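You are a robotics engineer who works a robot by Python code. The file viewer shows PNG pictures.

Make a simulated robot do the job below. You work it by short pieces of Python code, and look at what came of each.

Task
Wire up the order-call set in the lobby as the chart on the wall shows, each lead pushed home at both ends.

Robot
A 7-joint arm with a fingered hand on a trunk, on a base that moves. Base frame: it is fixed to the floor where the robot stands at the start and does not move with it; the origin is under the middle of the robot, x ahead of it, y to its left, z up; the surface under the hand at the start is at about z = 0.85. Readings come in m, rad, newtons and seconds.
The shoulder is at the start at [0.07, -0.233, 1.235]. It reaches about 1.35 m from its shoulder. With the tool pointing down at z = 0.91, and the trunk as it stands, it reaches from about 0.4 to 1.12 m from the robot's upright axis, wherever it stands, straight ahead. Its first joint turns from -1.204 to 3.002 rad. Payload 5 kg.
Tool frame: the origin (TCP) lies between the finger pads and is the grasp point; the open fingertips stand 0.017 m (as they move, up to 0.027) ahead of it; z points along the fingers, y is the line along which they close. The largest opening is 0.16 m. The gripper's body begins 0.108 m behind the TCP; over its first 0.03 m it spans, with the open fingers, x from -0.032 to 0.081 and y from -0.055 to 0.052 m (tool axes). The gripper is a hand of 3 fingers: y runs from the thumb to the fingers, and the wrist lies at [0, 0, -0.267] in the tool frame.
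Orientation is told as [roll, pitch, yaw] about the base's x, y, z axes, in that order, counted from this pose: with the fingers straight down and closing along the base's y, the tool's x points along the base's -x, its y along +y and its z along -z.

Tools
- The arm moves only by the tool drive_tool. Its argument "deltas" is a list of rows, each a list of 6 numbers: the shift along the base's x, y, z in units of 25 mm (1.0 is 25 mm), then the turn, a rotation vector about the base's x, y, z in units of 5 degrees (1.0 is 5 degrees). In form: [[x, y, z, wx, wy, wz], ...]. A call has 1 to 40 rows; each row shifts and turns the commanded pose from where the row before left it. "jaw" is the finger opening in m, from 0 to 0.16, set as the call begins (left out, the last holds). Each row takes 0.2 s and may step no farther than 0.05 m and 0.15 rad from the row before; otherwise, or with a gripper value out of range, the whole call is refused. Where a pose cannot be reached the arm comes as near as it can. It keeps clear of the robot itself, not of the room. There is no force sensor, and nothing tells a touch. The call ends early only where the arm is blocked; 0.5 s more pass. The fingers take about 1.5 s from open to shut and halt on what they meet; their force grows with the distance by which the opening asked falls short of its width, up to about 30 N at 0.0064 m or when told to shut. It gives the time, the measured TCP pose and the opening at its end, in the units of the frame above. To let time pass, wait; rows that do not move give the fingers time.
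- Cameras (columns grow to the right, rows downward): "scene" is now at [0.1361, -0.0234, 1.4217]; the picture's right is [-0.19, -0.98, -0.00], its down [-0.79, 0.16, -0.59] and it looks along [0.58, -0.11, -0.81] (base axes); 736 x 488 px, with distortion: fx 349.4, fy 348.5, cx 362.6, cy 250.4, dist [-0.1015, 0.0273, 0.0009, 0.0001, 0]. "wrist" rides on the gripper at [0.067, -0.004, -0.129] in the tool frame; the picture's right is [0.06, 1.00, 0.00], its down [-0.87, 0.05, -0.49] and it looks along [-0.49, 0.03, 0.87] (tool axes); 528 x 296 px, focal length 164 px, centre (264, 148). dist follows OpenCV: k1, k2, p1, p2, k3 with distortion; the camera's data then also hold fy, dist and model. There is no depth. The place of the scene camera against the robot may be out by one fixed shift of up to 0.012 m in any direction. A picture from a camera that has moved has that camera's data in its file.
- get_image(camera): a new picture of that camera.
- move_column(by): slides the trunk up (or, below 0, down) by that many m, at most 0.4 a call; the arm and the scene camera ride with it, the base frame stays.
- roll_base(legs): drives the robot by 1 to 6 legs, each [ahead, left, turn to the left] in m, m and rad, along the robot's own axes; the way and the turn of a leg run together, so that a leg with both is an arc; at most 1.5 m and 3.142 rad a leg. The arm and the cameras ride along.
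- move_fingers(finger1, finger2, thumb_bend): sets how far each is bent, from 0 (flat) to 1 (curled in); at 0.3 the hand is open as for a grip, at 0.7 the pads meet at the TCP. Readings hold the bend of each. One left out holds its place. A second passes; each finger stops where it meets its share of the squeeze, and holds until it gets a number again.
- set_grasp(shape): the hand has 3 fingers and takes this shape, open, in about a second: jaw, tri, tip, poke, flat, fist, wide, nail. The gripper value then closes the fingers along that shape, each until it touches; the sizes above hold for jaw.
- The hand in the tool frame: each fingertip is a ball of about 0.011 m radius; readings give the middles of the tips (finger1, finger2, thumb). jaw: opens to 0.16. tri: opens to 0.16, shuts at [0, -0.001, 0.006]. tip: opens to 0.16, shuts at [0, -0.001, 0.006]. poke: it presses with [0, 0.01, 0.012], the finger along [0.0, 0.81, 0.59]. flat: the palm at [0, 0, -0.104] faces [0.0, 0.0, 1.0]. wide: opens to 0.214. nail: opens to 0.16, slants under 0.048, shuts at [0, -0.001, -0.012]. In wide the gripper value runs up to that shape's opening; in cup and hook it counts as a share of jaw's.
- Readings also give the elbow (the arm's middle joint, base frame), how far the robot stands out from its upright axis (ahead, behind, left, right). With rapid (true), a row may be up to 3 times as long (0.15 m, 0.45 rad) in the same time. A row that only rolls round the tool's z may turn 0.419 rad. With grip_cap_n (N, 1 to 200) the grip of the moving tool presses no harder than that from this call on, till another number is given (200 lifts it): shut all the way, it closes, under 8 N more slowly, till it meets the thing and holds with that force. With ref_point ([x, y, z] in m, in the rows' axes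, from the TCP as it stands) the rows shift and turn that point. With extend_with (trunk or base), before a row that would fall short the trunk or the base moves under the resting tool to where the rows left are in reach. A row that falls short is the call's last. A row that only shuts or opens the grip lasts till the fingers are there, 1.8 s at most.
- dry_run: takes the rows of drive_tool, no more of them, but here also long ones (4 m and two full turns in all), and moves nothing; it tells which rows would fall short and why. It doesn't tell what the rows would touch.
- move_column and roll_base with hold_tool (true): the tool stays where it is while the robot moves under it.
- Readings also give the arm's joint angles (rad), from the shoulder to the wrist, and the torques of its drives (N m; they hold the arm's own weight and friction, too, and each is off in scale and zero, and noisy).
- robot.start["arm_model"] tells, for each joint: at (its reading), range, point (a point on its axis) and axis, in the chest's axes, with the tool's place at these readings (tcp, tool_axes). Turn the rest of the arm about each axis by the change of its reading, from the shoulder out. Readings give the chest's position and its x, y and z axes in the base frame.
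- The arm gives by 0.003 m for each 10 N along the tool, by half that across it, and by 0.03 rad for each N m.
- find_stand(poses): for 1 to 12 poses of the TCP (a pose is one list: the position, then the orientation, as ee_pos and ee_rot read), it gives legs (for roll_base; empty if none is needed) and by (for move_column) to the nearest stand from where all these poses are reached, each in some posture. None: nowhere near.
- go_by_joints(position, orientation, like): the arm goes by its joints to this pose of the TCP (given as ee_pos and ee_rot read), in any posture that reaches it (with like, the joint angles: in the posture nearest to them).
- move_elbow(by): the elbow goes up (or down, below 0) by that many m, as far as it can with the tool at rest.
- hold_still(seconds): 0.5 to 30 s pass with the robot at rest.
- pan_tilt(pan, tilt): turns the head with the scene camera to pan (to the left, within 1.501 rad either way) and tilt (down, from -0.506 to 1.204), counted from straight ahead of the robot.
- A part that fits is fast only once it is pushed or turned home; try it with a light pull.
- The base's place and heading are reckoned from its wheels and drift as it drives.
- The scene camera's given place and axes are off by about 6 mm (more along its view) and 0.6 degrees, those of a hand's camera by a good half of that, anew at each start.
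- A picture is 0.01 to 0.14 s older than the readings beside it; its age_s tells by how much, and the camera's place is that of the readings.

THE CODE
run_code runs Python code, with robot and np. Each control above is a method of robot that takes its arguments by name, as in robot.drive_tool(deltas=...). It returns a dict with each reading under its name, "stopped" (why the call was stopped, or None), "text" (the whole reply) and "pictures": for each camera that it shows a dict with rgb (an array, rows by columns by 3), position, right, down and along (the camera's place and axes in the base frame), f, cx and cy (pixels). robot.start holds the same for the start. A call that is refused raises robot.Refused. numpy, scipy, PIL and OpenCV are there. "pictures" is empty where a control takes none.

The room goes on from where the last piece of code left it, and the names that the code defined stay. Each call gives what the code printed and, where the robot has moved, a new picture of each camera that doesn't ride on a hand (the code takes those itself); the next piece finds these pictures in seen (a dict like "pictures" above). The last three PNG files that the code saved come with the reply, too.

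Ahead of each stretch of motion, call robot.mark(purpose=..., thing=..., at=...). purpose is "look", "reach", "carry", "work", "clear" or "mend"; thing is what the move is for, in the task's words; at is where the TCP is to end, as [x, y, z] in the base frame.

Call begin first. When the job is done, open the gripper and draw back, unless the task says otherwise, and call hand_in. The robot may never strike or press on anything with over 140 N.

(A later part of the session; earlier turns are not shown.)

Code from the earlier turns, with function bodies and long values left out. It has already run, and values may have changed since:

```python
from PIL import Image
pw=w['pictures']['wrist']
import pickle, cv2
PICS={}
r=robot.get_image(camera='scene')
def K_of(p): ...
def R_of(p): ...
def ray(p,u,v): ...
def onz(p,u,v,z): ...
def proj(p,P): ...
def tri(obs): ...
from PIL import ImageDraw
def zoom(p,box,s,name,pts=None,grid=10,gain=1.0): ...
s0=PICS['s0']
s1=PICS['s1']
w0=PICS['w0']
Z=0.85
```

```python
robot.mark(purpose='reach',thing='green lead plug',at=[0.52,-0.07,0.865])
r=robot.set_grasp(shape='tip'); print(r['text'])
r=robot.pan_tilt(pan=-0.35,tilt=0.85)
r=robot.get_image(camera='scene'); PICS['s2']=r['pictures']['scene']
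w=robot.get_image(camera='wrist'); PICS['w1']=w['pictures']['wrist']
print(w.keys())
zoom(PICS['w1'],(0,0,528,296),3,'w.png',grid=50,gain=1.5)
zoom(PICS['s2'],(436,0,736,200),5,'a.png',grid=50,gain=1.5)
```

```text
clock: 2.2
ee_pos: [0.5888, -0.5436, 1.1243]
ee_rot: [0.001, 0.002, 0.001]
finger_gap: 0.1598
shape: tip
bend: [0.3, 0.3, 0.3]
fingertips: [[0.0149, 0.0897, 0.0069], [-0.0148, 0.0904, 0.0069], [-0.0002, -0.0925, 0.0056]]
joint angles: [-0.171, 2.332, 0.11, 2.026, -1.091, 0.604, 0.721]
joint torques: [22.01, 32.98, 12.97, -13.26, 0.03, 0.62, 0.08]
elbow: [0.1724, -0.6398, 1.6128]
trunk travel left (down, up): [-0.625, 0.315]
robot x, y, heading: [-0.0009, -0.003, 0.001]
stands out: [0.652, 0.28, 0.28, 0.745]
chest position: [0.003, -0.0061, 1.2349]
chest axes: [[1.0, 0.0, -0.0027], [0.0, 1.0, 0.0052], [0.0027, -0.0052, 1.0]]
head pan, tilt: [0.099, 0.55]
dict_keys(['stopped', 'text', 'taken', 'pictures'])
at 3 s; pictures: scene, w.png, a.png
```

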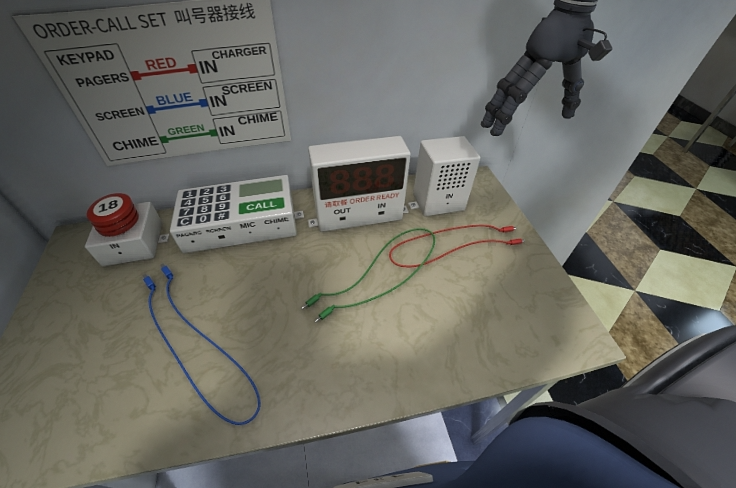

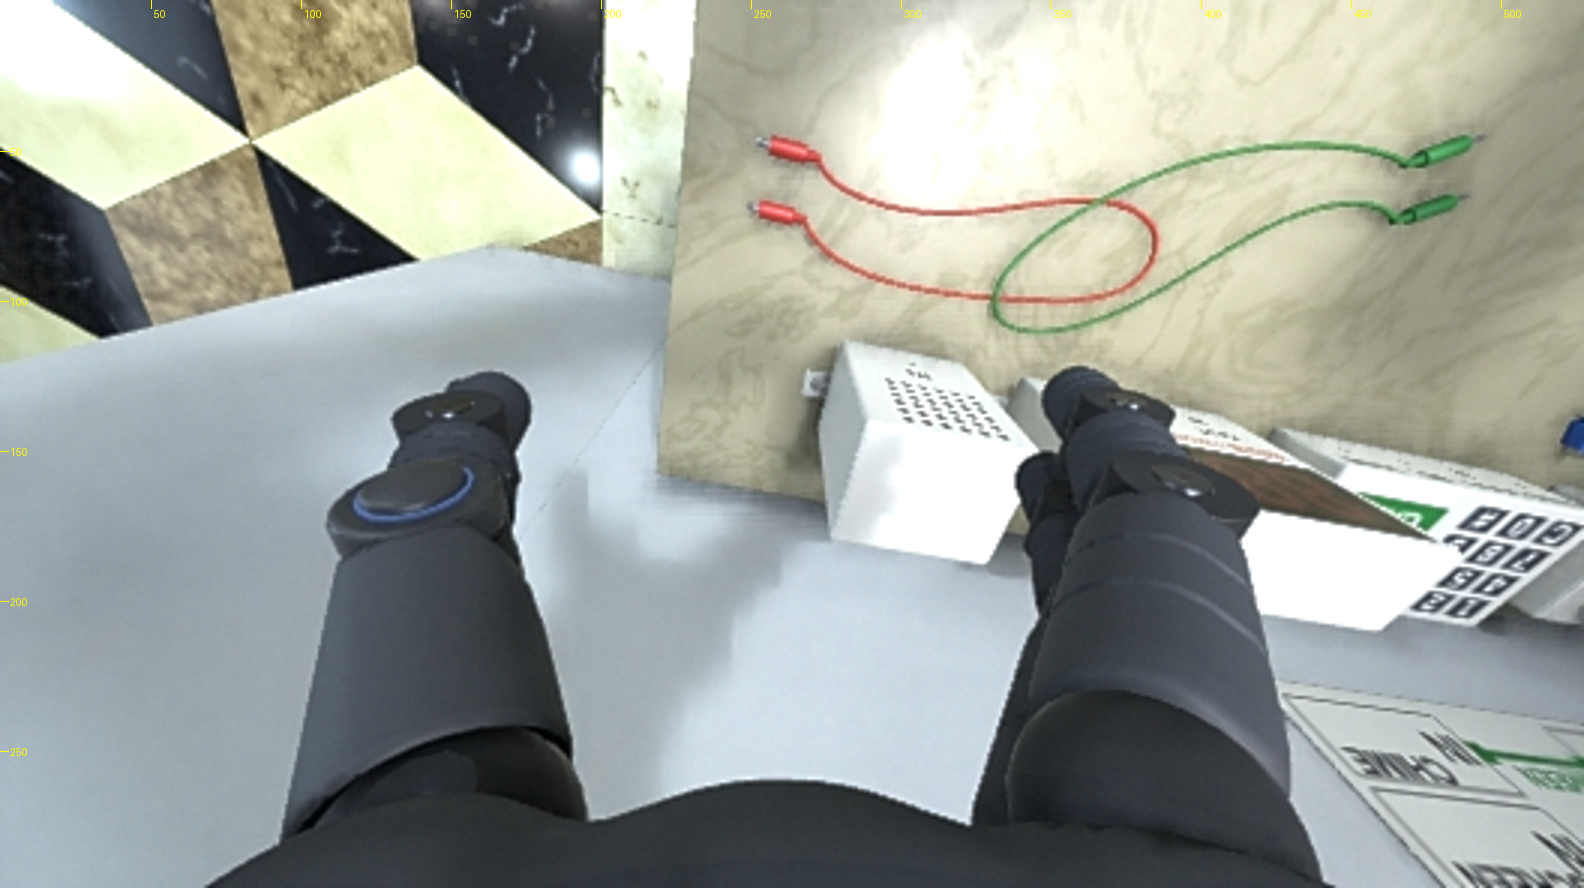

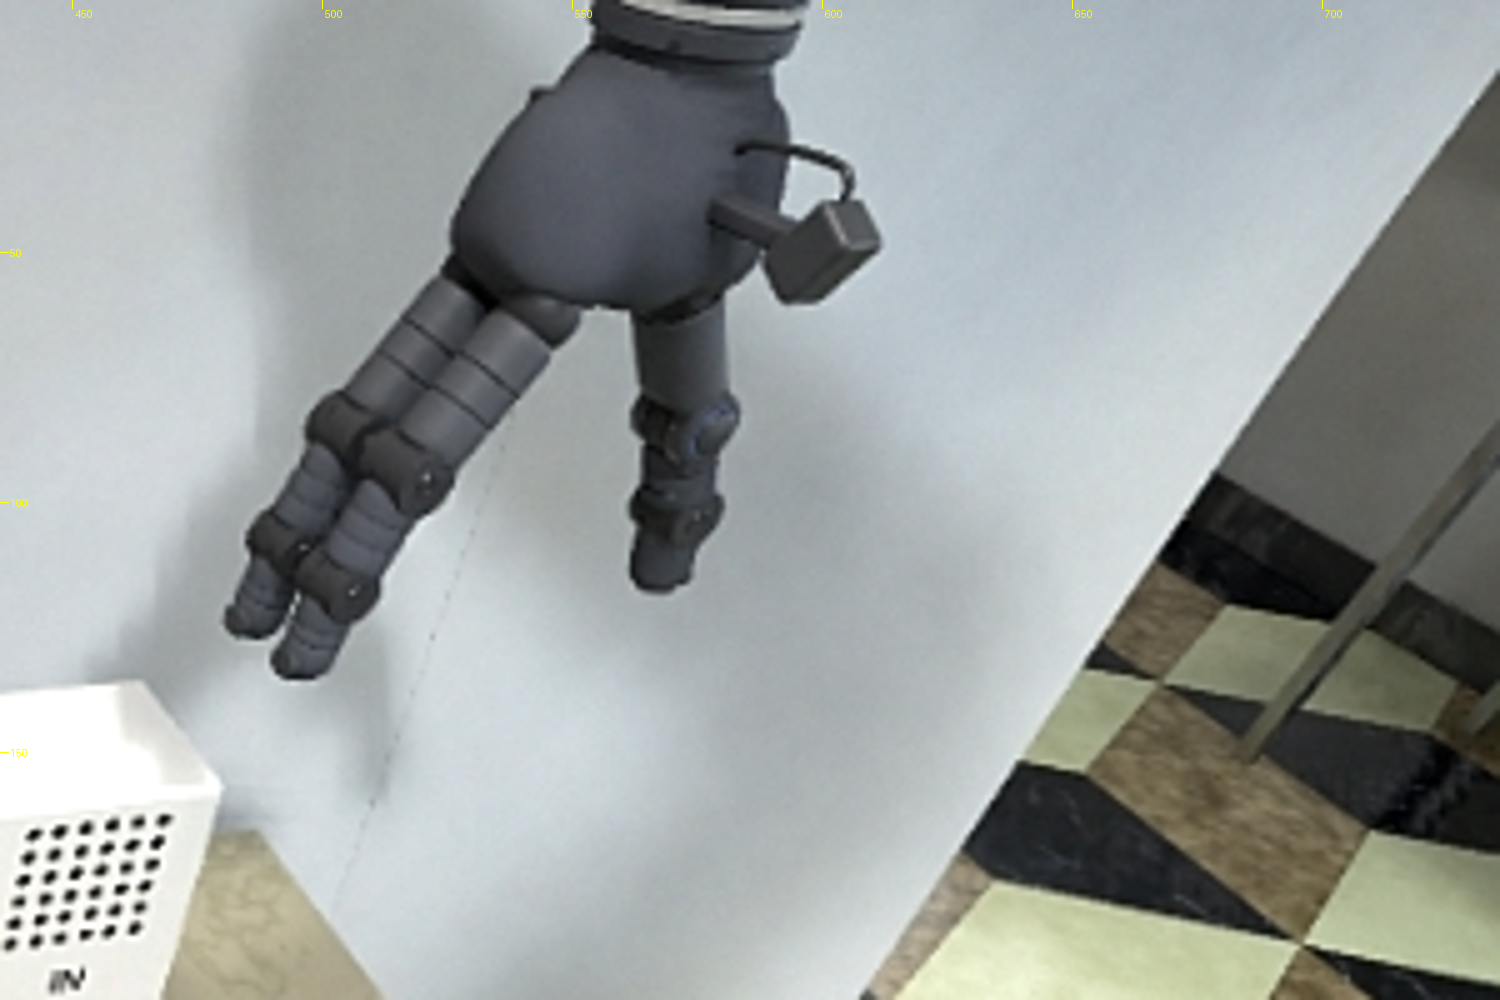

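```python
from scipy.spatial.transform import Rotation as Ro, Slerp
R0=np.diag([-1.,1,-1])
def Rrpy(e): return Ro.from_euler('xyz',e).as_matrix()@R0
def RY(yaw,pitch,roll=0): return Rrpy(np.radians([roll,-pitch,yaw]))
def rpy(R): return Ro.from_matrix(R@R0).as_euler('xyz')
def rowof(p0,Ra,p1,Rb):
    return list((np.array(p1)-p0)/0.025)+list(Ro.from_matrix(Rb@Ra.T).as_rotvec()/np.radians(5))
CMD=[np.array([0.5888,-0.5436,1.1243]),Rrpy([0.001,0.002,0.001])]
def dry(ways):
    p,R=CMD; rows=[]
    for p1,R1 in ways:
        rows.append(rowof(p,R,p1,R1)); p,R=np.array(p1),R1
    r=robot.dry_run(deltas=rows); print(r['text']); return r
HEAD=-8.5; nI=np.array([np.cos(np.radians(HEAD)),np.sin(np.radians(HEAD)),0])
def onplane(p,u,v,P0,n):
    o,r=ray(p,u,v); return o+r*((P0-o)@n)/(r@n)
S={}
for n,(u,v),P0 in [('charger',(170.6,192.8),[0.7644,0.299,.85]),('pagers',(239.7,189.2),[0.727,0.048,.85]),('kscreen',(267.6,188),[0.727,0.048,.85]),('kchime',(323.5,185.6),[0.727,0.048,.85]),('screen',(426.8,182),[0.685,-0.231,.85]),('chime',(496.4,180.5),[0.6556,-0.435,.85])]:
    S[n]=onplane(s0,u,v,np.array(P0),nI); print(n,S[n])
print(tri([(s0,344,263.8),(w0,485,66.5)]),tri([(s0,564,214.8),(w0,252.5,68.8)]))
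th=22
dry([([0.53,-0.09,0.97],RY(115,th)),([0.519,-0.068,0.868],RY(115,th)),([0.519,-0.068,0.95],RY(115,th)),(S['chime']-0.08*nI+[0,0,.03],RY(HEAD,th)),(S['chime']-0.015*nI+[0,0,.01],RY(HEAD,th)),
 ([0.5,-0.11,0.97],RY(115,th)),([0.483,-0.086,0.868],RY(115,th)),(S['kchime']-0.08*nI+[0,0,.03],RY(HEAD,th)),(S['kchime']-0.015*nI+[0,0,.01],RY(HEAD,th))])
dry([([0.69,0.21,0.95],RY(24,th)),([0.69,0.21,0.868],RY(24,th)),(S['screen']-0.015*nI+[0,0,.01],RY(HEAD,th)),([0.55,-0.545,0.868],RY(-100,th)),(S['charger']-0.015*nI+[0,0,.01],RY(HEAD,th))])
```

```text
charger [0.7645 0.2998 0.881 ]
pagers [0.741  0.1414 0.8811]
kscreen [0.7316 0.079  0.8808]
kchime [ 0.7132 -0.0446  0.8811]
screen [ 0.6787 -0.273   0.8822]
chime [ 0.6559 -0.433   0.881 ]
(array([ 0.5141, -0.0589,  0.8513]), [array([0.9, 1.3]), array([0.6, 1.3])]) (array([ 0.5519, -0.5701,  0.847 ]), [array([1.6, 0.9]), array([1. , 1.7])])
would fall short: row 8, 9 (row 8: joint 1, 2 at its end (1 is at the shoulder); short by 0.059 m and 0.768 rad; another posture of the arm reaches the last pose; with extend_with the robot looks for a place from which the rows are in reach)
fingertips at the last pose, as now bent (base frame): [[0.699, 0.05, 0.881], [0.727, 0.045, 0.892], [0.685, -0.132, 0.888]]
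would fall short: row 1, 2, 3, 5 (row 1: joint 1, 2 at its end (1 is at the shoulder); short by 0.281 m and 0.192 rad; another posture of the arm reaches the last pose; with extend_with the robot looks for a place from which the rows are in reach)
fingertips at the last pose, as now bent (base frame): [[0.751, 0.394, 0.88], [0.778, 0.39, 0.892], [0.736, 0.212, 0.888]]
at 3 s; pictures: scene
```

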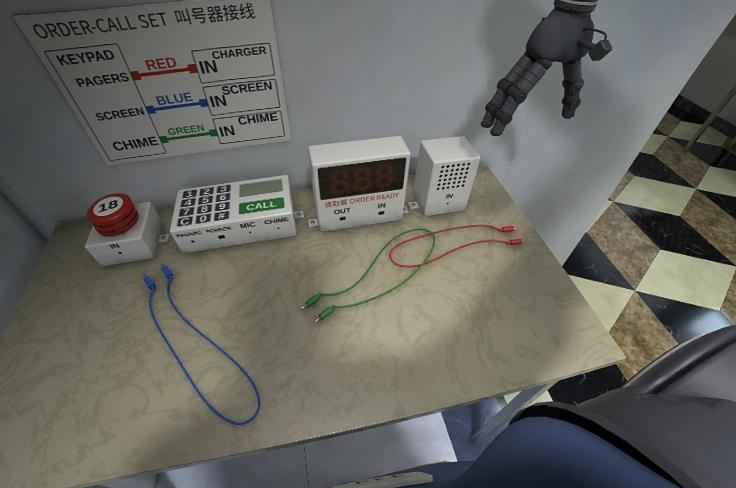

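```python
AM=robot.start['arm_model']
qa=np.array(AM['at']); RNG=np.array(AM['range']); PT=np.array(AM['point']); AX=np.array(AM['axis']); AX/=np.linalg.norm(AX,axis=1)[:,None]
TCP0=np.array(AM['tcp']); TA=np.array(AM['tool_axes']).T
CH=np.array(robot.start['chest position']); CA=np.array(robot.start['chest axes']).T
def fk(q,ch=None):
    ch=CH if ch is None else ch
    R=np.eye(3);t=np.zeros(3);pts=[];axs=[]
    for i in range(7):
        pts.append(R@PT[i]+t);axs.append(R@AX[i])
        Ri=Ro.from_rotvec(AX[i]*(q[i]-qa[i])).as_matrix()
        t=R@(PT[i]-Ri@PT[i])+t;R=R@Ri
    return CA@(R@TCP0+t)+ch,CA@R@TA,np.array(pts)@CA.T+ch,np.array(axs)@CA.T
def jac(q,ch=None):
    p,R,pts,axs=fk(q,ch)
    return p,R,pts,np.vstack([np.cross(axs,p-pts).T,axs.T])
def ik(P,Rt,q0,ch=None,it=80):
    q=np.array(q0,float)
    for k in range(it):
        p,R,pts,J=jac(q,ch)
        e=np.r_[np.array(P)-p,0.3*Ro.from_matrix(Rt@R.T).as_rotvec()]
        if np.linalg.norm(e)<1e-4: return q,True
        J=J.copy();J[3:]*=0.3
        dq=J.T@np.linalg.solve(J@J.T+1e-4*np.eye(6),e)
        dq*=min(1,0.4/np.abs(dq).max()); q=np.clip(q+dq,RNG[:,0],RNG[:,1])
    return q,False
print(fk(qa)[:3])
rng=np.random.default_rng(0)
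keys={'g':([0.5,-0.08,0.868],RY(115,th)),'chime':(S['chime']-0.015*nI+[0,0,.01],RY(HEAD,th)),'kchime':(S['kchime']-0.015*nI+[0,0,.01],RY(HEAD,th)),'b':([0.68,0.245,0.868],RY(24,th)),'r':([0.53,-0.545,0.868],RY(-100,th)),'charger':(S['charger']-0.015*nI+[0,0,.01],RY(HEAD,th))}
SOL={}
for n,(P,Rt) in keys.items():
    L=[]
    for k in range(70):
        q,ok=ik(P,Rt,rng.uniform(RNG[:,0],RNG[:,1]),it=50)
        if ok:
            m=np.minimum(q-RNG[:,0],RNG[:,1]-q).min(); L.append((m,q,fk(q)[2][3]))
    L.sort(key=lambda a:-a[0]); SOL[n]=L
    print(n,len(L))
    for m,q,e in L[:9]: print('  ',round(m,2),np.round(q,2),np.round(e,2))
```

```text
(array([ 0.5853, -0.5373,  1.1296]), array([[-1.    ,  0.0008,  0.0017],
       [ 0.0007,  1.    , -0.0041],
       [-0.0017, -0.0041, -1.    ]]), array([[ 0.0697, -0.1449,  1.2354],
       [ 0.0697, -0.2328,  1.2354],
       [ 0.0894, -0.3549,  1.35  ],
       [ 0.1728, -0.6367,  1.6137],
       [ 0.5496, -0.4958,  1.4737],
       [ 0.5849, -0.5363,  1.3963],
       [ 0.585 , -0.5365,  1.3413]]))
g 25
   0.19 [ 1.46  0.83 -1.51  2.32 -1.27  0.12 -0.51] [ 0.47 -0.62  1.19]
   0.19 [ 1.51  0.83 -1.58  2.32 -1.22  0.12 -0.5 ] [ 0.48 -0.62  1.21]
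   0.19 [ 1.52  0.83 -1.6   2.32 -1.21  0.13 -0.5 ] [ 0.48 -0.62  1.22]
   0.19 [ 1.66  0.82 -1.77  2.33 -1.09  0.14 -0.49] [ 0.48 -0.62  1.27]
   0.18 [ 1.69  0.82 -1.81  2.33 -1.07  0.14 -0.49] [ 0.48 -0.62  1.28]
   0.18 [ 1.85  0.78 -2.02  2.33 -0.91  0.16 -0.48] [ 0.48 -0.6   1.34]
   0.18 [ 1.9   0.76 -2.09  2.33 -0.86  0.16 -0.47] [ 0.48 -0.59  1.36]
   0.18 [ 1.97  0.72 -2.19  2.33 -0.78  0.17 -0.46] [ 0.48 -0.58  1.39]
   0.18 [ 2.06  0.67 -2.31  2.34 -0.67  0.18 -0.45] [ 0.49 -0.56  1.43]
chime 22
   0.24 [-0.85  1.99  0.65  2.27 -1.05 -0.29  1.13] [ 0.28 -0.74  1.38]
   0.24 [-0.74  2.07  0.48  2.28 -0.94 -0.28  1.15] [ 0.29 -0.72  1.42]
   0.24 [-0.71  2.1   0.43  2.28 -0.9  -0.27  1.15] [ 0.29 -0.71  1.44]
   0.23 [-0.67  2.15  0.35  2.28 -0.83 -0.26  1.16] [ 0.3  -0.7   1.46]
   0.23 [-0.66  2.17  0.33  2.28 -0.81 -0.26  1.17] [ 0.3  -0.69  1.47]
   0.23 [-0.66  2.18  0.31  2.28 -0.8  -0.26  1.17] [ 0.3  -0.69  1.47]
   0.23 [-0.61  2.29  0.19  2.28 -0.66 -0.25  1.19] [ 0.31 -0.65  1.52]
   0.19 [ 1.88  1.26 -1.95  2.26 -1.28 -0.33  1.11] [ 0.27 -0.76  1.28]
   0.16 [-0.99  1.93  0.84  2.27 -1.15 -0.31  1.12] [ 0.27 -0.75  1.34]
kchime 14
   0.37 [ 2.03  0.32 -2.16  2.13 -1.1  -0.21  1.88] [ 0.57 -0.38  1.46]
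   0.27 [ 1.96  0.36 -2.06  2.12 -1.2  -0.24  1.86] [ 0.57 -0.4   1.42]
   0.26 [ 2.14  0.24 -2.31  2.14 -0.93 -0.17  1.91] [ 0.55 -0.34  1.51]
   0.24 [ 1.93  0.37 -2.04  2.12 -1.23 -0.25  1.85] [ 0.58 -0.41  1.41]
   0.14 [ 1.86  0.4  -1.94  2.12 -1.32 -0.27  1.84] [ 0.58 -0.42  1.37]
   0.13 [ 1.84  0.41 -1.92  2.12 -1.34 -0.28  1.84] [ 0.58 -0.42  1.37]
   0.0 [ 1.73  0.44 -1.78  2.11 -1.47 -0.32  1.82] [ 0.59 -0.44  1.31]
   0.0 [ 2.31  0.03 -2.57  2.15 -0.6  -0.11  1.99] [ 0.5  -0.23  1.59]
   0.0 [ 1.73  0.44 -1.78  2.11 -1.47 -0.32  1.82] [ 0.59 -0.44  1.31]
b 14
   0.39 [ 1.86 -0.01 -1.95  1.85 -1.07 -0.21  1.42] [ 0.61 -0.19  1.38]
   0.39 [ 1.86 -0.01 -1.96  1.85 -1.06 -0.2   1.43] [ 0.61 -0.19  1.38]
   0.36 [ 1.83  0.   -1.92  1.85 -1.11 -0.22  1.41] [ 0.62 -0.2   1.37]
   0.31 [ 2.01 -0.09 -2.12  1.87 -0.86 -0.12  1.51] [ 0.58 -0.15  1.46]
   0.29 [ 2.06 -0.12 -2.17  1.87 -0.8  -0.1   1.53] [ 0.57 -0.14  1.47]
   0.17 [ 2.2  -0.23 -2.34  1.89 -0.57 -0.04  1.63] [ 0.52 -0.08  1.53]
   0.0 [ 1.53  0.06 -1.58  1.81 -1.47 -0.41  1.31] [ 0.63 -0.23  1.21]
   0.0 [ 1.53  0.06 -1.58  1.81 -1.47 -0.41  1.31] [ 0.63 -0.23  1.21]
   0.0 [ 1.53  0.06 -1.58  1.81 -1.47 -0.41  1.31] [ 0.63 -0.23  1.21]
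r 14
   0.22 [-0.76  2.24  0.34  2.22 -1.24 -0.05  2.78] [ 0.34 -0.67  1.47]
   0.13 [-0.69  2.44  0.12  2.23 -0.98 -0.01  2.82] [ 0.37 -0.59  1.54]
   0.08 [-0.85  2.13  0.51  2.21 -1.39 -0.09  2.77] [ 0.33 -0.7   1.42]
   0.02 [-0.68  2.55  0.02  2.23 -0.84  0.02  2.84] [ 0.39 -0.55  1.57]
   0.0 [ 2.23  1.06 -2.52  2.21 -1.47 -0.1   2.76] [ 0.32 -0.71  1.39]
   0.0 [-0.91  2.08  0.62  2.21 -1.47 -0.1   2.76] [ 0.32 -0.71  1.39]
   0.0 [ 2.23  1.06 -2.52  2.21 -1.47 -0.1   2.76] [ 0.32 -0.71  1.39]
   0.0 [-0.68  2.57  0.    2.23 -0.81  0.02  2.84] [ 0.4  -0.54  1.58]
   0.0 [-0.68  2.57  0.    2.23 -0.81  0.02  2.84] [ 0.4  -0.54  1.58]
charger 14
   0.18 [ 1.87 -0.22 -1.95  1.49 -1.26 -0.04  1.86] [ 0.59 -0.07  1.38]
   0.17 [ 1.88 -0.23 -1.96  1.49 -1.24 -0.03  1.87] [ 0.59 -0.07  1.39]
   0.14 [ 1.95 -0.26 -2.04  1.51 -1.15  0.03  1.91] [ 0.57 -0.06  1.42]
   0.12 [ 1.98 -0.28 -2.09  1.52 -1.1   0.07  1.94] [ 0.56 -0.05  1.43]
   0.11 [ 1.79 -0.2  -1.86  1.47 -1.36 -0.12  1.82] [ 0.6  -0.09  1.35]
   0.1 [ 2.02 -0.3  -2.14  1.53 -1.04  0.11  1.96] [ 0.55 -0.04  1.45]
   0.08 [ 2.06 -0.32 -2.19  1.54 -0.98  0.14  2.  ] [ 0.54 -0.03  1.46]
   0.02 [ 1.73 -0.18 -1.77  1.45 -1.44 -0.2   1.79] [ 0.61 -0.09  1.31]
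   0.0 [ 1.7  -0.18 -1.75  1.45 -1.47 -0.22  1.78] [ 0.61 -0.1   1.3 ]
at 3 s; pictures: none, as the robot has not moved
```

```python
def marg(q): return np.minimum(q-RNG[:,0],RNG[:,1]-q)
def ikopt(P,Rt,q0,ch=None,n=25):
    q,ok=ik(P,Rt,q0,ch,60)
    best=(marg(q).min() if ok else -1,q)
    for k in range(n):
        p,R,pts,J=jac(q,ch)
        N=np.linalg.svd(J)[2][-1]
        lo=q-RNG[:,0]+0.02;hi=RNG[:,1]-q+0.02
        g=1/lo**3-1/hi**3
        s=np.sign(N@g)*0.15*(0.9**k)
        q,ok=ik(P,Rt,np.clip(q+N*s,RNG[:,0],RNG[:,1]),ch,15)
        if ok and marg(q).min()>best[0]: best=(marg(q).min(),q)
    return best
seeds={'g':[1.66,0.82,-1.77,2.33,-1.09,0.14,-0.49],'chime':[1.88,1.26,-1.95,2.26,-1.28,-0.33,1.11],'kchime':[2.03,0.32,-2.16,2.13,-1.1,-0.21,1.88],'b':[1.86,-0.01,-1.95,1.85,-1.07,-0.21,1.42],'r':[2.2,1.06,-2.4,2.21,-1.4,-0.1,2.76],'charger':[1.87,-0.22,-1.95,1.49,-1.26,-0.04,1.86]}
for d in ([0,0,-0.1],[0,0,0],[0,0,0.1],[0,0,0.2],[0,0,0.3],[0,-0.1,0],[0,-0.1,0.1],[0,-0.2,0.1]):
    out=[]
    for n,(P,Rt) in keys.items():
        m,q=ikopt(P,Rt,seeds[n],CH+d,n=15); out.append(f"{n} {m:.2f}(j{marg(q).argmin()+1})")
    print(d,out)
print(robot.find_stand(poses=[list(P)+list(rpy(Rt)) for P,Rt in keys.values()])['text'])
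```

```text
[0, 0, -0.1] ['g 0.15(j4)', 'chime 0.21(j5)', 'kchime 0.36(j4)', 'b 0.40(j2)', 'r -1.00(j3)', 'charger 0.18(j2)']
[0, 0, 0] ['g 0.19(j4)', 'chime 0.25(j4)', 'kchime 0.38(j4)', 'b 0.39(j2)', 'r 0.01(j3)', 'charger 0.18(j2)']
[0, 0, 0.1] ['g 0.26(j4)', 'chime 0.31(j4)', 'kchime 0.37(j5)', 'b 0.39(j2)', 'r 0.09(j5)', 'charger 0.17(j2)']
[0, 0, 0.2] ['g 0.37(j4)', 'chime 0.40(j4)', 'kchime 0.39(j3)', 'b 0.40(j5)', 'r 0.18(j5)', 'charger 0.18(j2)']
[0, 0, 0.3] ['g 0.51(j4)', 'chime 0.53(j4)', 'kchime 0.42(j5)', 'b 0.44(j2)', 'r 0.27(j5)', 'charger 0.20(j2)']
[0, -0.1, 0] ['g 0.24(j4)', 'chime 0.19(j4)', 'kchime 0.41(j3)', 'b 0.25(j2)', 'r -1.00(j7)', 'charger 0.03(j2)']
[0, -0.1, 0.1] ['g 0.31(j4)', 'chime 0.25(j4)', 'kchime 0.39(j5)', 'b 0.25(j2)', 'r -1.00(j7)', 'charger 0.03(j2)']
[0, -0.2, 0.1] ['g 0.40(j4)', 'chime 0.24(j4)', 'kchime 0.35(j2)', 'b 0.10(j2)', 'r -1.00(j5)', 'charger -1.00(j2)']
legs: []
by: 0.0
at 3 s; pictures: scene
```

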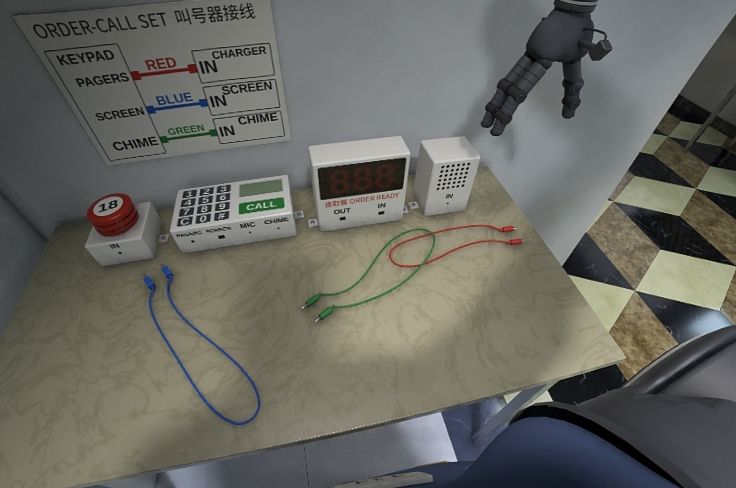

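```python
q0=np.array([-0.171,2.332,0.11,2.026,-1.091,0.604,0.721])
g1=np.array([0.5195,-0.0695,0.857])
hd=115
Pa=g1+np.array([0,0,0.13])
m,qB=ikopt(Pa,RY(hd,th),seeds['g']); print(m,qB)
qB2,ok=ik(Pa,RY(hd,th),[1.8,0.75,-1.95,2.33,-0.95,0.15,-0.48]); print(ok,qB2)
for s in np.linspace(0,1,11):
    p,R,pts,_=fk(q0+(qB2-q0)*s); print(round(s,1),np.round(p,3),'z',np.round(R[:,2],2),'elb',np.round(pts[3],2),'wr',np.round(pts[5],2))
print(onplane(s0,366,127,np.array([0.685,-0.231,.85]),nI),onplane(s0,490,137,np.array([0.6556,-0.435,.85]),nI))
```

```text
0.20085218622606593 [ 1.8248  0.8051 -1.6669  2.3124 -1.1585  0.359  -0.405 ]
True [ 1.9726  0.7861 -1.8578  2.3162 -1.0203  0.3752 -0.3926]
0.0 [ 0.585 -0.537  1.13 ] z [ 0. -0. -1.] elb [ 0.17 -0.64  1.61] wr [ 0.59 -0.54  1.4 ]
0.1 [ 0.543 -0.58   1.105] z [ 0.07  0.12 -0.99] elb [ 0.09 -0.7   1.55] wr [ 0.53 -0.61  1.37]
0.2 [ 0.519 -0.58   1.06 ] z [ 0.13  0.27 -0.96] elb [ 0.04 -0.74  1.47] wr [ 0.49 -0.65  1.31]
0.3 [ 0.517 -0.542  1.013] z [ 0.16  0.41 -0.9 ] elb [ 0.03 -0.77  1.38] wr [ 0.48 -0.65  1.25]
0.4 [ 0.532 -0.473  0.977] z [ 0.15  0.54 -0.83] elb [ 0.06 -0.79  1.3 ] wr [ 0.49 -0.62  1.2 ]
0.5 [ 0.551 -0.384  0.96 ] z [ 0.11  0.64 -0.76] elb [ 0.11 -0.79  1.23] wr [ 0.52 -0.56  1.16]
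0.6 [ 0.563 -0.288  0.961] z [ 0.03  0.69 -0.72] elb [ 0.19 -0.78  1.2 ] wr [ 0.56 -0.47  1.15]
0.7 [ 0.563 -0.198  0.971] z [-0.06  0.69 -0.72] elb [ 0.28 -0.75  1.2 ] wr [ 0.58 -0.38  1.16]
0.8 [ 0.55  -0.126  0.982] z [-0.14  0.63 -0.77] elb [ 0.36 -0.71  1.23] wr [ 0.59 -0.29  1.19]
0.9 [ 0.532 -0.081  0.987] z [-0.18  0.51 -0.84] elb [ 0.43 -0.66  1.3 ] wr [ 0.58 -0.22  1.21]
1.0 [ 0.519 -0.07   0.987] z [-0.16  0.34 -0.93] elb [ 0.46 -0.6   1.39] wr [ 0.56 -0.16  1.23]
[ 0.699  -0.1376  1.0296] [ 0.6632 -0.3844  1.0006]
at 3 s; pictures: none, as the robot has not moved
```

```python
Pa=g1+np.array([0,0,0.16])
qB2,ok=ik(Pa,RY(hd,th),[2.0,0.75,-1.9,2.33,-0.95,0.3,-0.4]); print(ok,qB2)
for s in np.linspace(0,1,11):
    p,R,pts,_=fk(q0+(qB2-q0)*s); T=np.array([[0,.104,.017],[0,-.104,.017]])@R.T+p; print(round(s,1),np.round(p,3),np.round(T,3).tolist())
robot.mark(purpose='look',thing='free room for the elbow',at=[0.5888,-0.5436,1.1243])
r=robot.pan_tilt(pan=-1.25,tilt=0.45)
```

```text
True [ 2.0547  0.7821 -1.8864  2.315  -0.9946  0.4351 -0.3702]
0.0 [ 0.585 -0.537  1.13 ] [[0.586, -0.433, 1.112], [0.585, -0.641, 1.113]]
0.1 [ 0.543 -0.579  1.107] [[0.544, -0.473, 1.104], [0.545, -0.68, 1.077]]
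0.2 [ 0.52  -0.578  1.066] [[0.515, -0.473, 1.078], [0.531, -0.673, 1.021]]
0.3 [ 0.52  -0.538  1.022] [[0.501, -0.438, 1.048], [0.545, -0.624, 0.965]]
0.4 [ 0.536 -0.467  0.99 ] [[0.498, -0.376, 1.026], [0.579, -0.54, 0.927]]
0.5 [ 0.556 -0.377  0.978] [[0.496, -0.299, 1.016], [0.619, -0.432, 0.915]]
0.6 [ 0.568 -0.28   0.984] [[0.487, -0.221, 1.016], [0.649, -0.315, 0.927]]
0.7 [ 0.566 -0.19   0.998] [[0.469, -0.154, 1.019], [0.66, -0.203, 0.952]]
0.8 [ 0.551 -0.12   1.01 ] [[0.446, -0.109, 1.017], [0.651, -0.109, 0.978]]
0.9 [ 0.532 -0.078  1.016] [[0.428, -0.093, 1.009], [0.63, -0.046, 0.995]]
1.0 [ 0.519 -0.07   1.017] [[0.423, -0.108, 1.001], [0.611, -0.02, 1.001]]
at 5 s; pictures: scene
```

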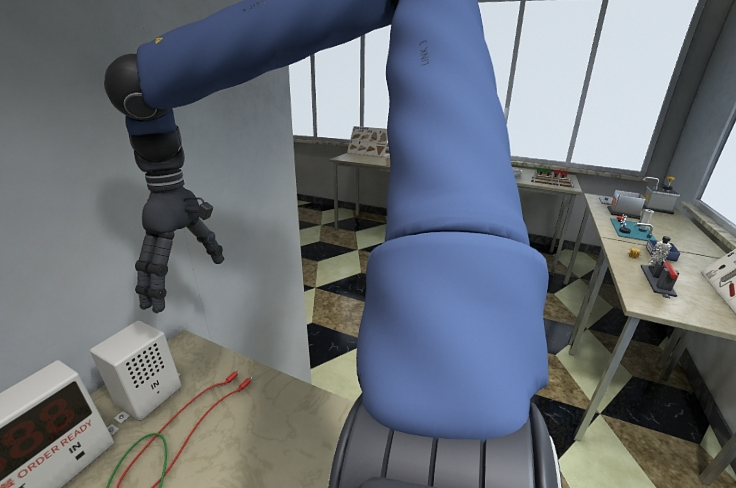

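```python
PICS['s3']=seen['scene']
LAST={}
def note(r):
    LAST.clear(); LAST.update(r); return r
def show(r=None):
    r=r or LAST
    print('t',r['clock'],'stop',r['stopped'],'pos',r['ee_pos'],'rot°',np.round(np.degrees(r['ee_rot']),2),'gap',r['finger_gap'],'\n q',r['joint angles'],'tq',r['joint torques'],'\n tips',r['fingertips'],'err mm',np.round((np.array(r['ee_pos'])-CMD[0])*1000,1),'chest',r['chest position'])
def rows_path(ways,v=0.04,w=0.13,nmin=2,ease=True,smooth=0):
    # ways: list of (pos,R); one flowing path, eased at both ends
    Ps=[CMD[0]]+[np.array(a,float) for a,_ in ways]; Rs=[CMD[1]]+[b for _,b in ways]
    L=[max(np.linalg.norm(Ps[i+1]-Ps[i])/v,Ro.from_matrix(Rs[i+1]@Rs[i].T).magnitude()/w,1e-6) for i in range(len(ways))]
    c=np.r_[0,np.cumsum(L)]
    n=max(nmin,int(np.ceil(c[-1]+(2 if ease and c[-1]>2 else 0))))
    sp=np.ones(n)
    if ease and n>=4: sp[0]=sp[-1]=0.35; sp[1]=sp[-2]=0.75
    s=np.r_[0,np.cumsum(sp)]/sp.sum()*c[-1]; s[-1]=c[-1]
    sl=Slerp(c,Ro.from_matrix(np.array(Rs)))
    P=np.array([np.interp(s,c,np.array(Ps)[:,k]) for k in range(3)]).T; Rr=sl(np.clip(s,0,c[-1])).as_matrix()
    for _ in range(smooth): P[1:-1]=0.25*P[:-2]+0.5*P[1:-1]+0.25*P[2:]
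    return [rowof(P[i],Rr[i],P[i+1],Rr[i+1]) for i in range(n)]
def go(ways,jaw=None,cap=None,pad=0,quiet=False,**k):
    rows=rows_path(ways,**k)+[[0]*6]*pad
    a={}
    if jaw is not None:a['jaw']=jaw
    if cap is not None:a['grip_cap_n']=cap
    r=note(robot.drive_tool(deltas=rows,**a))
    CMD[0]=np.array(ways[-1][0],float);CMD[1]=ways[-1][1]
    if r['stopped']: print(r['text'])
    if not quiet: show(r)
    return r
def snap(name,cam='wrist'):
    p=dict(robot.get_image(camera=cam)['pictures'][cam])
    p['ee_pos']=np.array(LAST['ee_pos']);p['ee_R']=Rrpy(LAST['ee_rot']);p['tips']=np.array(LAST['fingertips'])
    PICS[name]=p; return p
robot.pan_tilt(pan=-0.3,tilt=0.9)
robot.mark(purpose='reach',thing='green lead plug',at=list(g1+[0,0,0.012]))
go([([0.54,-0.50,1.12],RY(10,3))],jaw=0.03,nmin=6)
r=note(robot.go_by_joints(position=list(Pa),orientation=list(rpy(RY(hd,th))),like=list(qB2)))
CMD[0]=Pa.copy();CMD[1]=RY(hd,th); show()
p=snap('g1a'); zoom(p,(0,0,528,296),3,'w.png',grid=50,gain=1.3)
```

```text
t 9.0 stop None pos [0.5384, -0.4995, 1.1217] rot° [-0.23 -3.09  9.85] gap 0.0323 
 q [-0.045, 2.29, 0.103, 2.208, -1.073, 0.538, 0.681] tq [17.05, 32.23, 12.28, -12.38, 0.17, 0.47, 0.24] 
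 tips [[0.015, 0.0243, 0.0059], [-0.0156, 0.0234, 0.005], [-0.0002, -0.03, 0.005]] err mm [-1.6  0.5  1.7] chest [0.0025, -0.0059, 1.2349]
t 18.7 stop None pos [0.5188, -0.069, 1.0167] rot° [ -0.11 -22.12 115.22] gap 0.0316 
 q [2.039, 0.778, -1.857, 2.325, -1.009, 0.428, -0.358] tq [36.03, -7.83, 14.28, -7.27, 1.28, 0.99, 0.3] 
 tips [[0.0146, 0.0249, 0.0057], [-0.0151, 0.0253, 0.0054], [0.0002, -0.0271, 0.0061]] err mm [-0.7  0.5 -0.3] chest [0.0043, -0.0057, 1.2371]
at 19 s; pictures: scene, w.png
```

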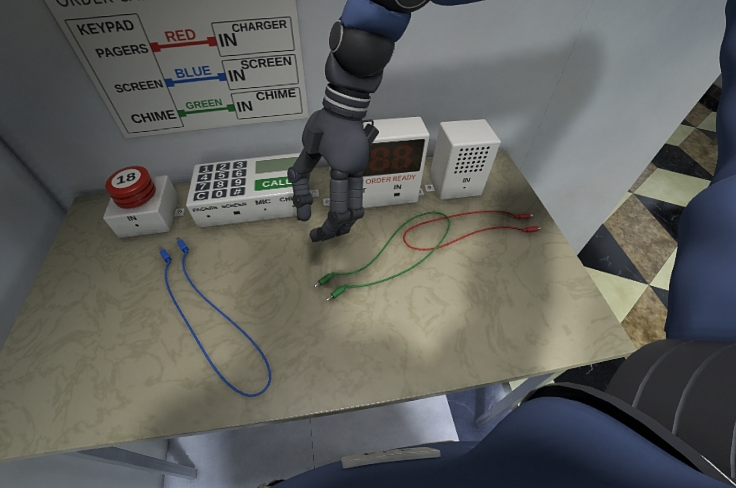

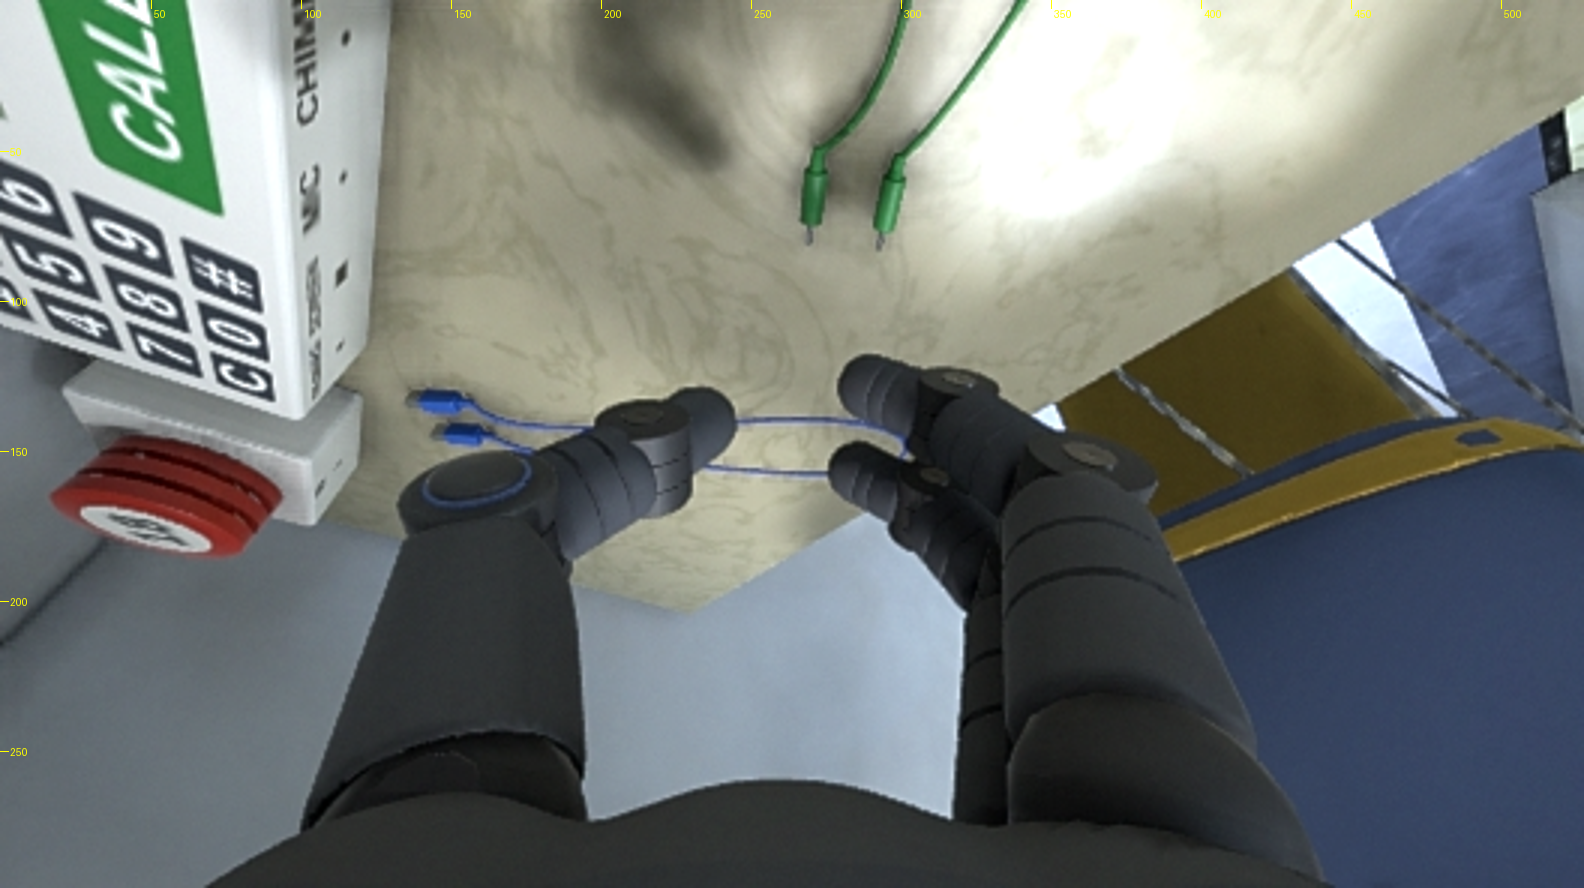

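```python
PICS['s4']=seen['scene']
th=5
u=np.array([np.cos(np.radians(hd)),np.sin(np.radians(hd)),0])
robot.mark(purpose='reach',thing='green lead plug',at=list(g1-0.012*u+[0,0,0.011]))
go([(g1-0.012*u+[0,0,0.07],RY(hd,th))],jaw=0.026,v=0.025,w=0.08)
p=snap('g1b'); zoom(p,(0,0,528,296),3,'w.png',grid=50,gain=1.3)
zoom(p,(220,40,340,170),9,'a.png',gain=1.3)
```

```text
t 20.5 stop None pos [0.5246, -0.0789, 0.9285] rot° [ -0.17  -5.16 114.82] gap 0.0263 
 q [2.004, 0.581, -1.95, 2.353, -1.14, 0.18, -0.26] tq [38.43, -5.39, 13.54, -6.87, 0.29, 0.54, 0.32] 
 tips [[0.0146, 0.023, 0.0061], [-0.0153, 0.0247, 0.0064], [0.0, -0.0251, 0.0049]] err mm [0.  1.5 1.5] chest [0.0053, -0.005, 1.2303]
at 20 s; pictures: scene, w.png, a.png
```

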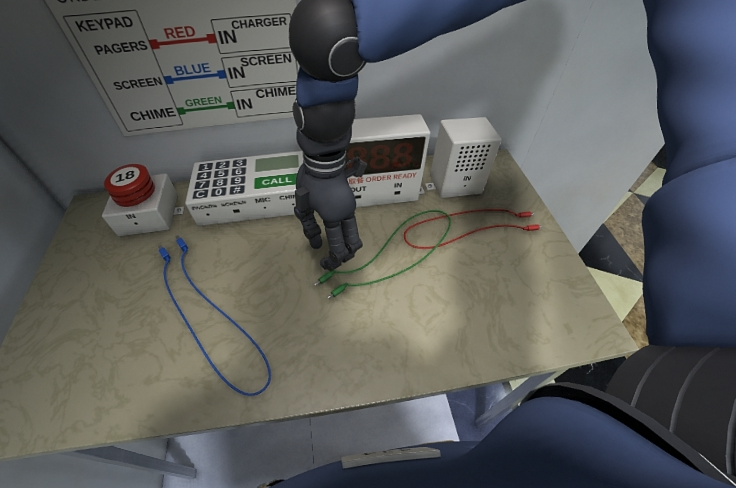

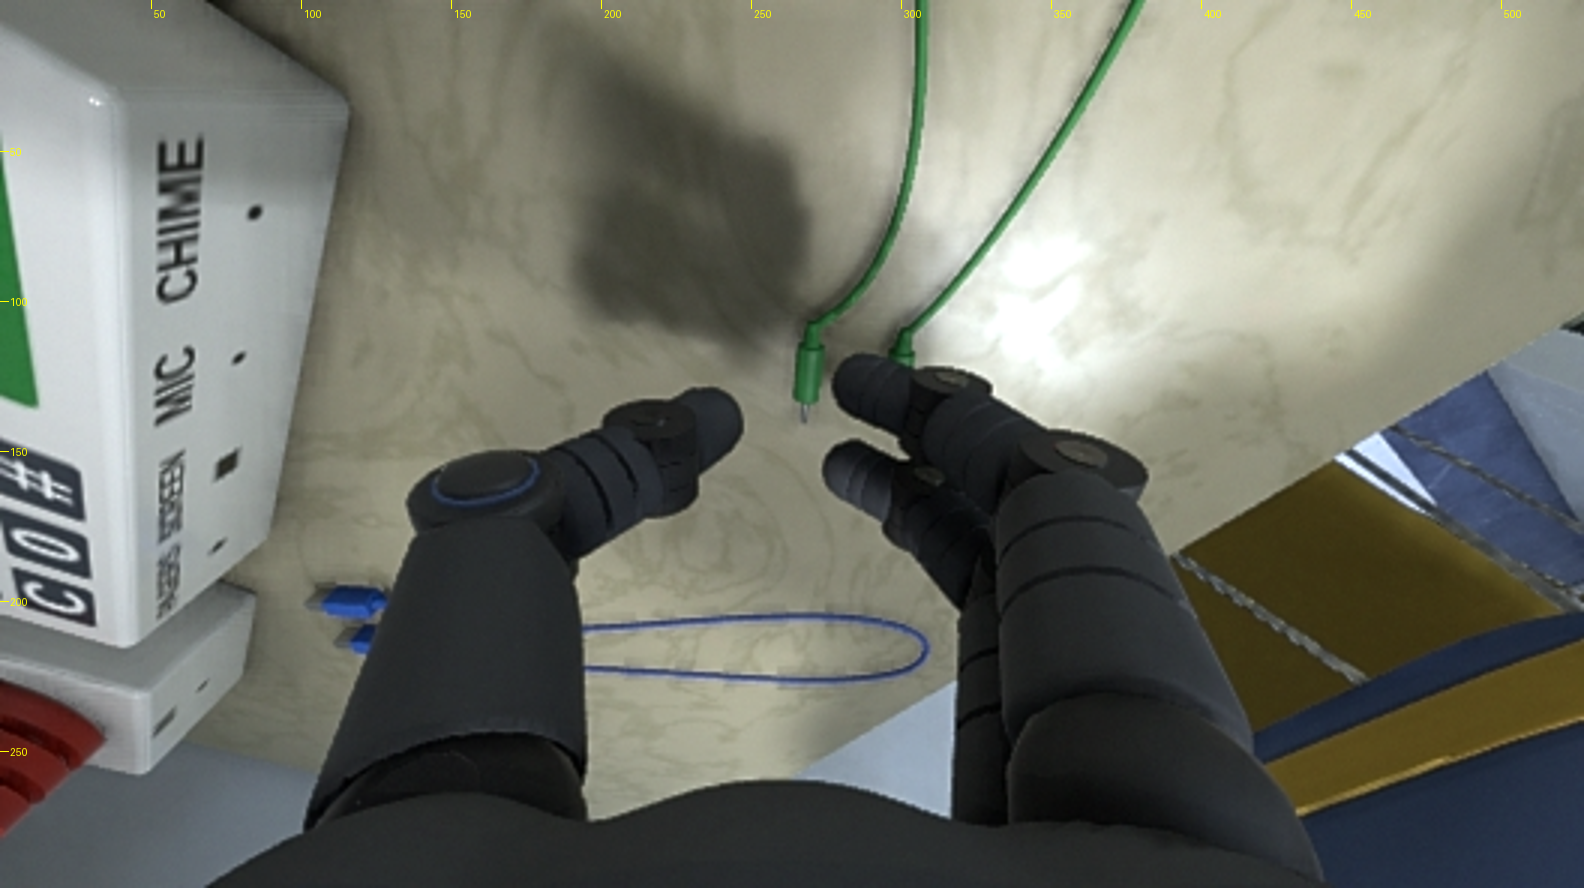

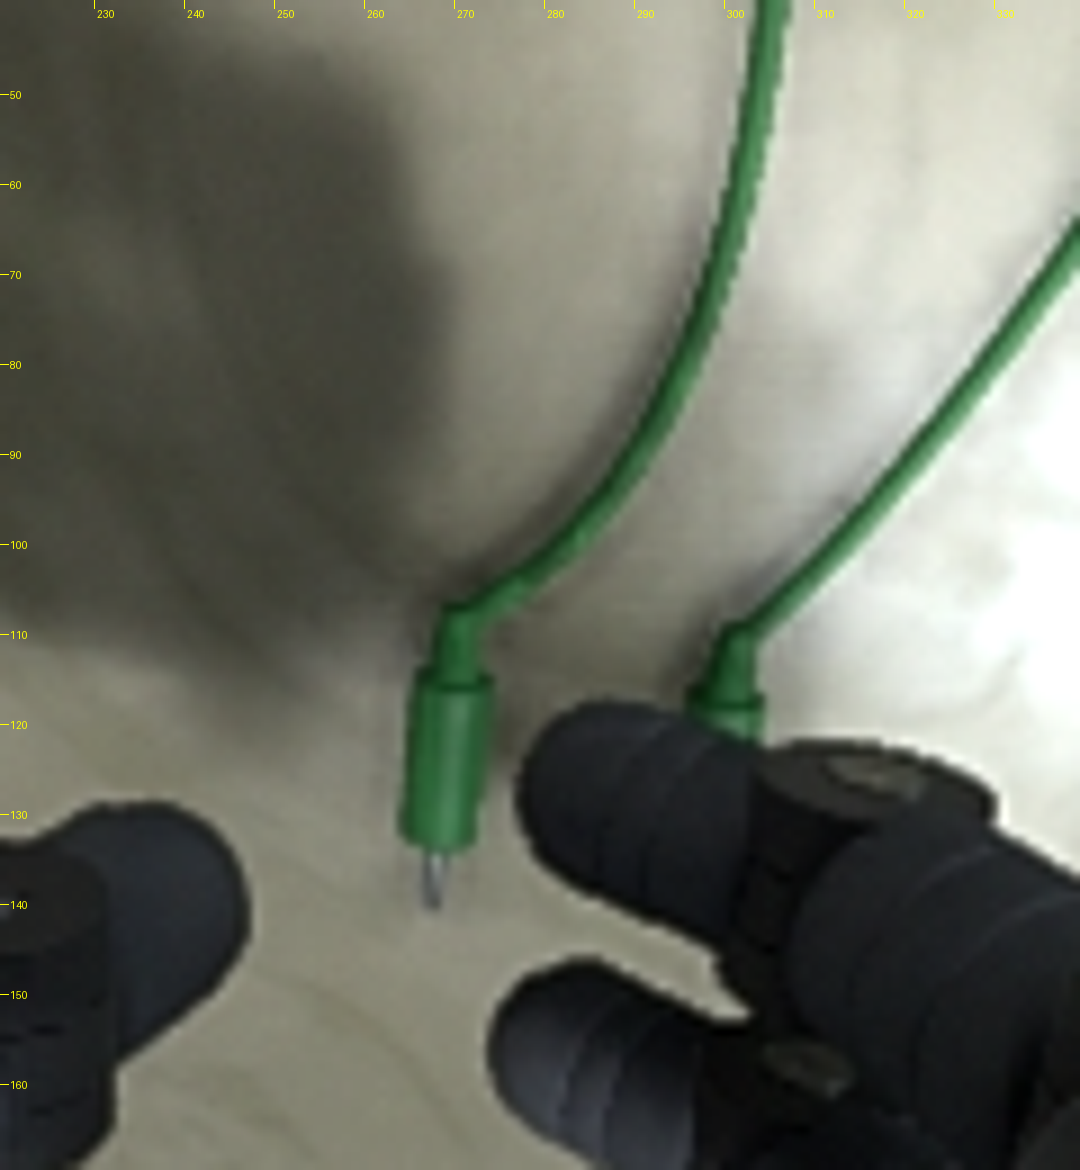

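```python
PICS['s5']=seen['scene']
def gray(p): return p['rgb'].astype(float).mean(2)
def blob(p,u,v,rad=4):
    g=gray(p)
    for it in range(3):
        ui,vi=int(round(u)),int(round(v)); 
        W=g[vi-rad:vi+rad+1,ui-rad:ui+rad+1]
        yy,xx=np.mgrid[-rad:rad+1,-rad:rad+1]
        b=(np.abs(xx)==rad)|(np.abs(yy)==rad)
        bg=np.median(W[b])
        d=np.clip(bg-W-0.06*bg,0,None)
        u=ui+(d*xx).sum()/d.sum(); v=vi+(d*yy).sum()/d.sum()
    return u,v
a=PICS['g1a'];b=PICS['g1b']
for n,ua,ub,rad in [('kchime',(114.7,12),(84.5,70.3),5),('mic',(113.7,58.7),(79,119),4),('kscreen',(113.3,90.5),(75.5,154.5),7),('pagers',(112.7,115),(72.3,181.5),4)]:
    A=blob(a,*ua,min(rad,5));B=blob(b,*ub,rad); print(n,np.round(A,2),np.round(B,2),tri([(a,*A),(b,*B)]),S.get(n))
print('tip',tri([(a,269.3,81),(b,267.5,140.6)]))
for nm in ['g1a','g1b']:
    p=PICS[nm]; print(p['ee_R'].T@(p['position']-p['ee_pos']),(p['ee_R'].T@R_of(p)).T)
p=b; T=p['tips']@p['ee_R'].T+p['ee_pos']
pts=list(proj(p,T))
for t in T:
    d=t-p['position'];D=np.linalg.norm(d);d/=D;e1=np.cross(d,[0,0,1]);e1/=np.linalg.norm(e1);e2=np.cross(d,e1)
    pts+=list(proj(p,[t+0.011*(np.cos(k)*e1+np.sin(k)*e2) for k in np.linspace(0,6.28,16)]))
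zoom(p,(210,100,320,180),12,'a.png',pts=pts,gain=1.5)
zoom(a,(250,35,320,95),14,'b.png',gain=1.2)
```

```text
kchime [114.89  11.67] [84.67 70.03] (array([ 0.6992, -0.043 ,  0.8824]), [array([-0.2, -0.9]), array([0.1, 0.9])]) [ 0.7132 -0.0446  0.8811]
mic [113.96  58.56] [ 79.13 118.92] (array([0.7083, 0.0191, 0.8825]), [array([-0.3, -0.6]), array([0.3, 0.7])]) None
kscreen [113.4  90.9] [ 75.21 154.43] (array([0.7165, 0.0796, 0.8836]), [array([-0.3, -0.4]), array([0.3, 0.5])]) [0.7316 0.079  0.8808]
pagers [113.14 114.84] [ 72.21 181.58] (array([0.7239, 0.1383, 0.8855]), [array([-0.3, -0.3]), array([0.3, 0.4])]) [0.741  0.1414 0.8811]
tip (array([ 0.4937, -0.0314,  0.8323]), [array([ 0., -0.]), array([-0.,  0.])])
[ 0.0671 -0.0053 -0.1295] [[ 0.0636  0.998  -0.0007]
 [-0.8692  0.055  -0.4914]
 [-0.4904  0.0319  0.8709]]
[ 0.0684 -0.004  -0.1281] [[ 0.0641  0.9979  0.0023]
 [-0.8683  0.0569 -0.4927]
 [-0.4918  0.0296  0.8702]]
at 20 s; pictures: a.png, b.png
```

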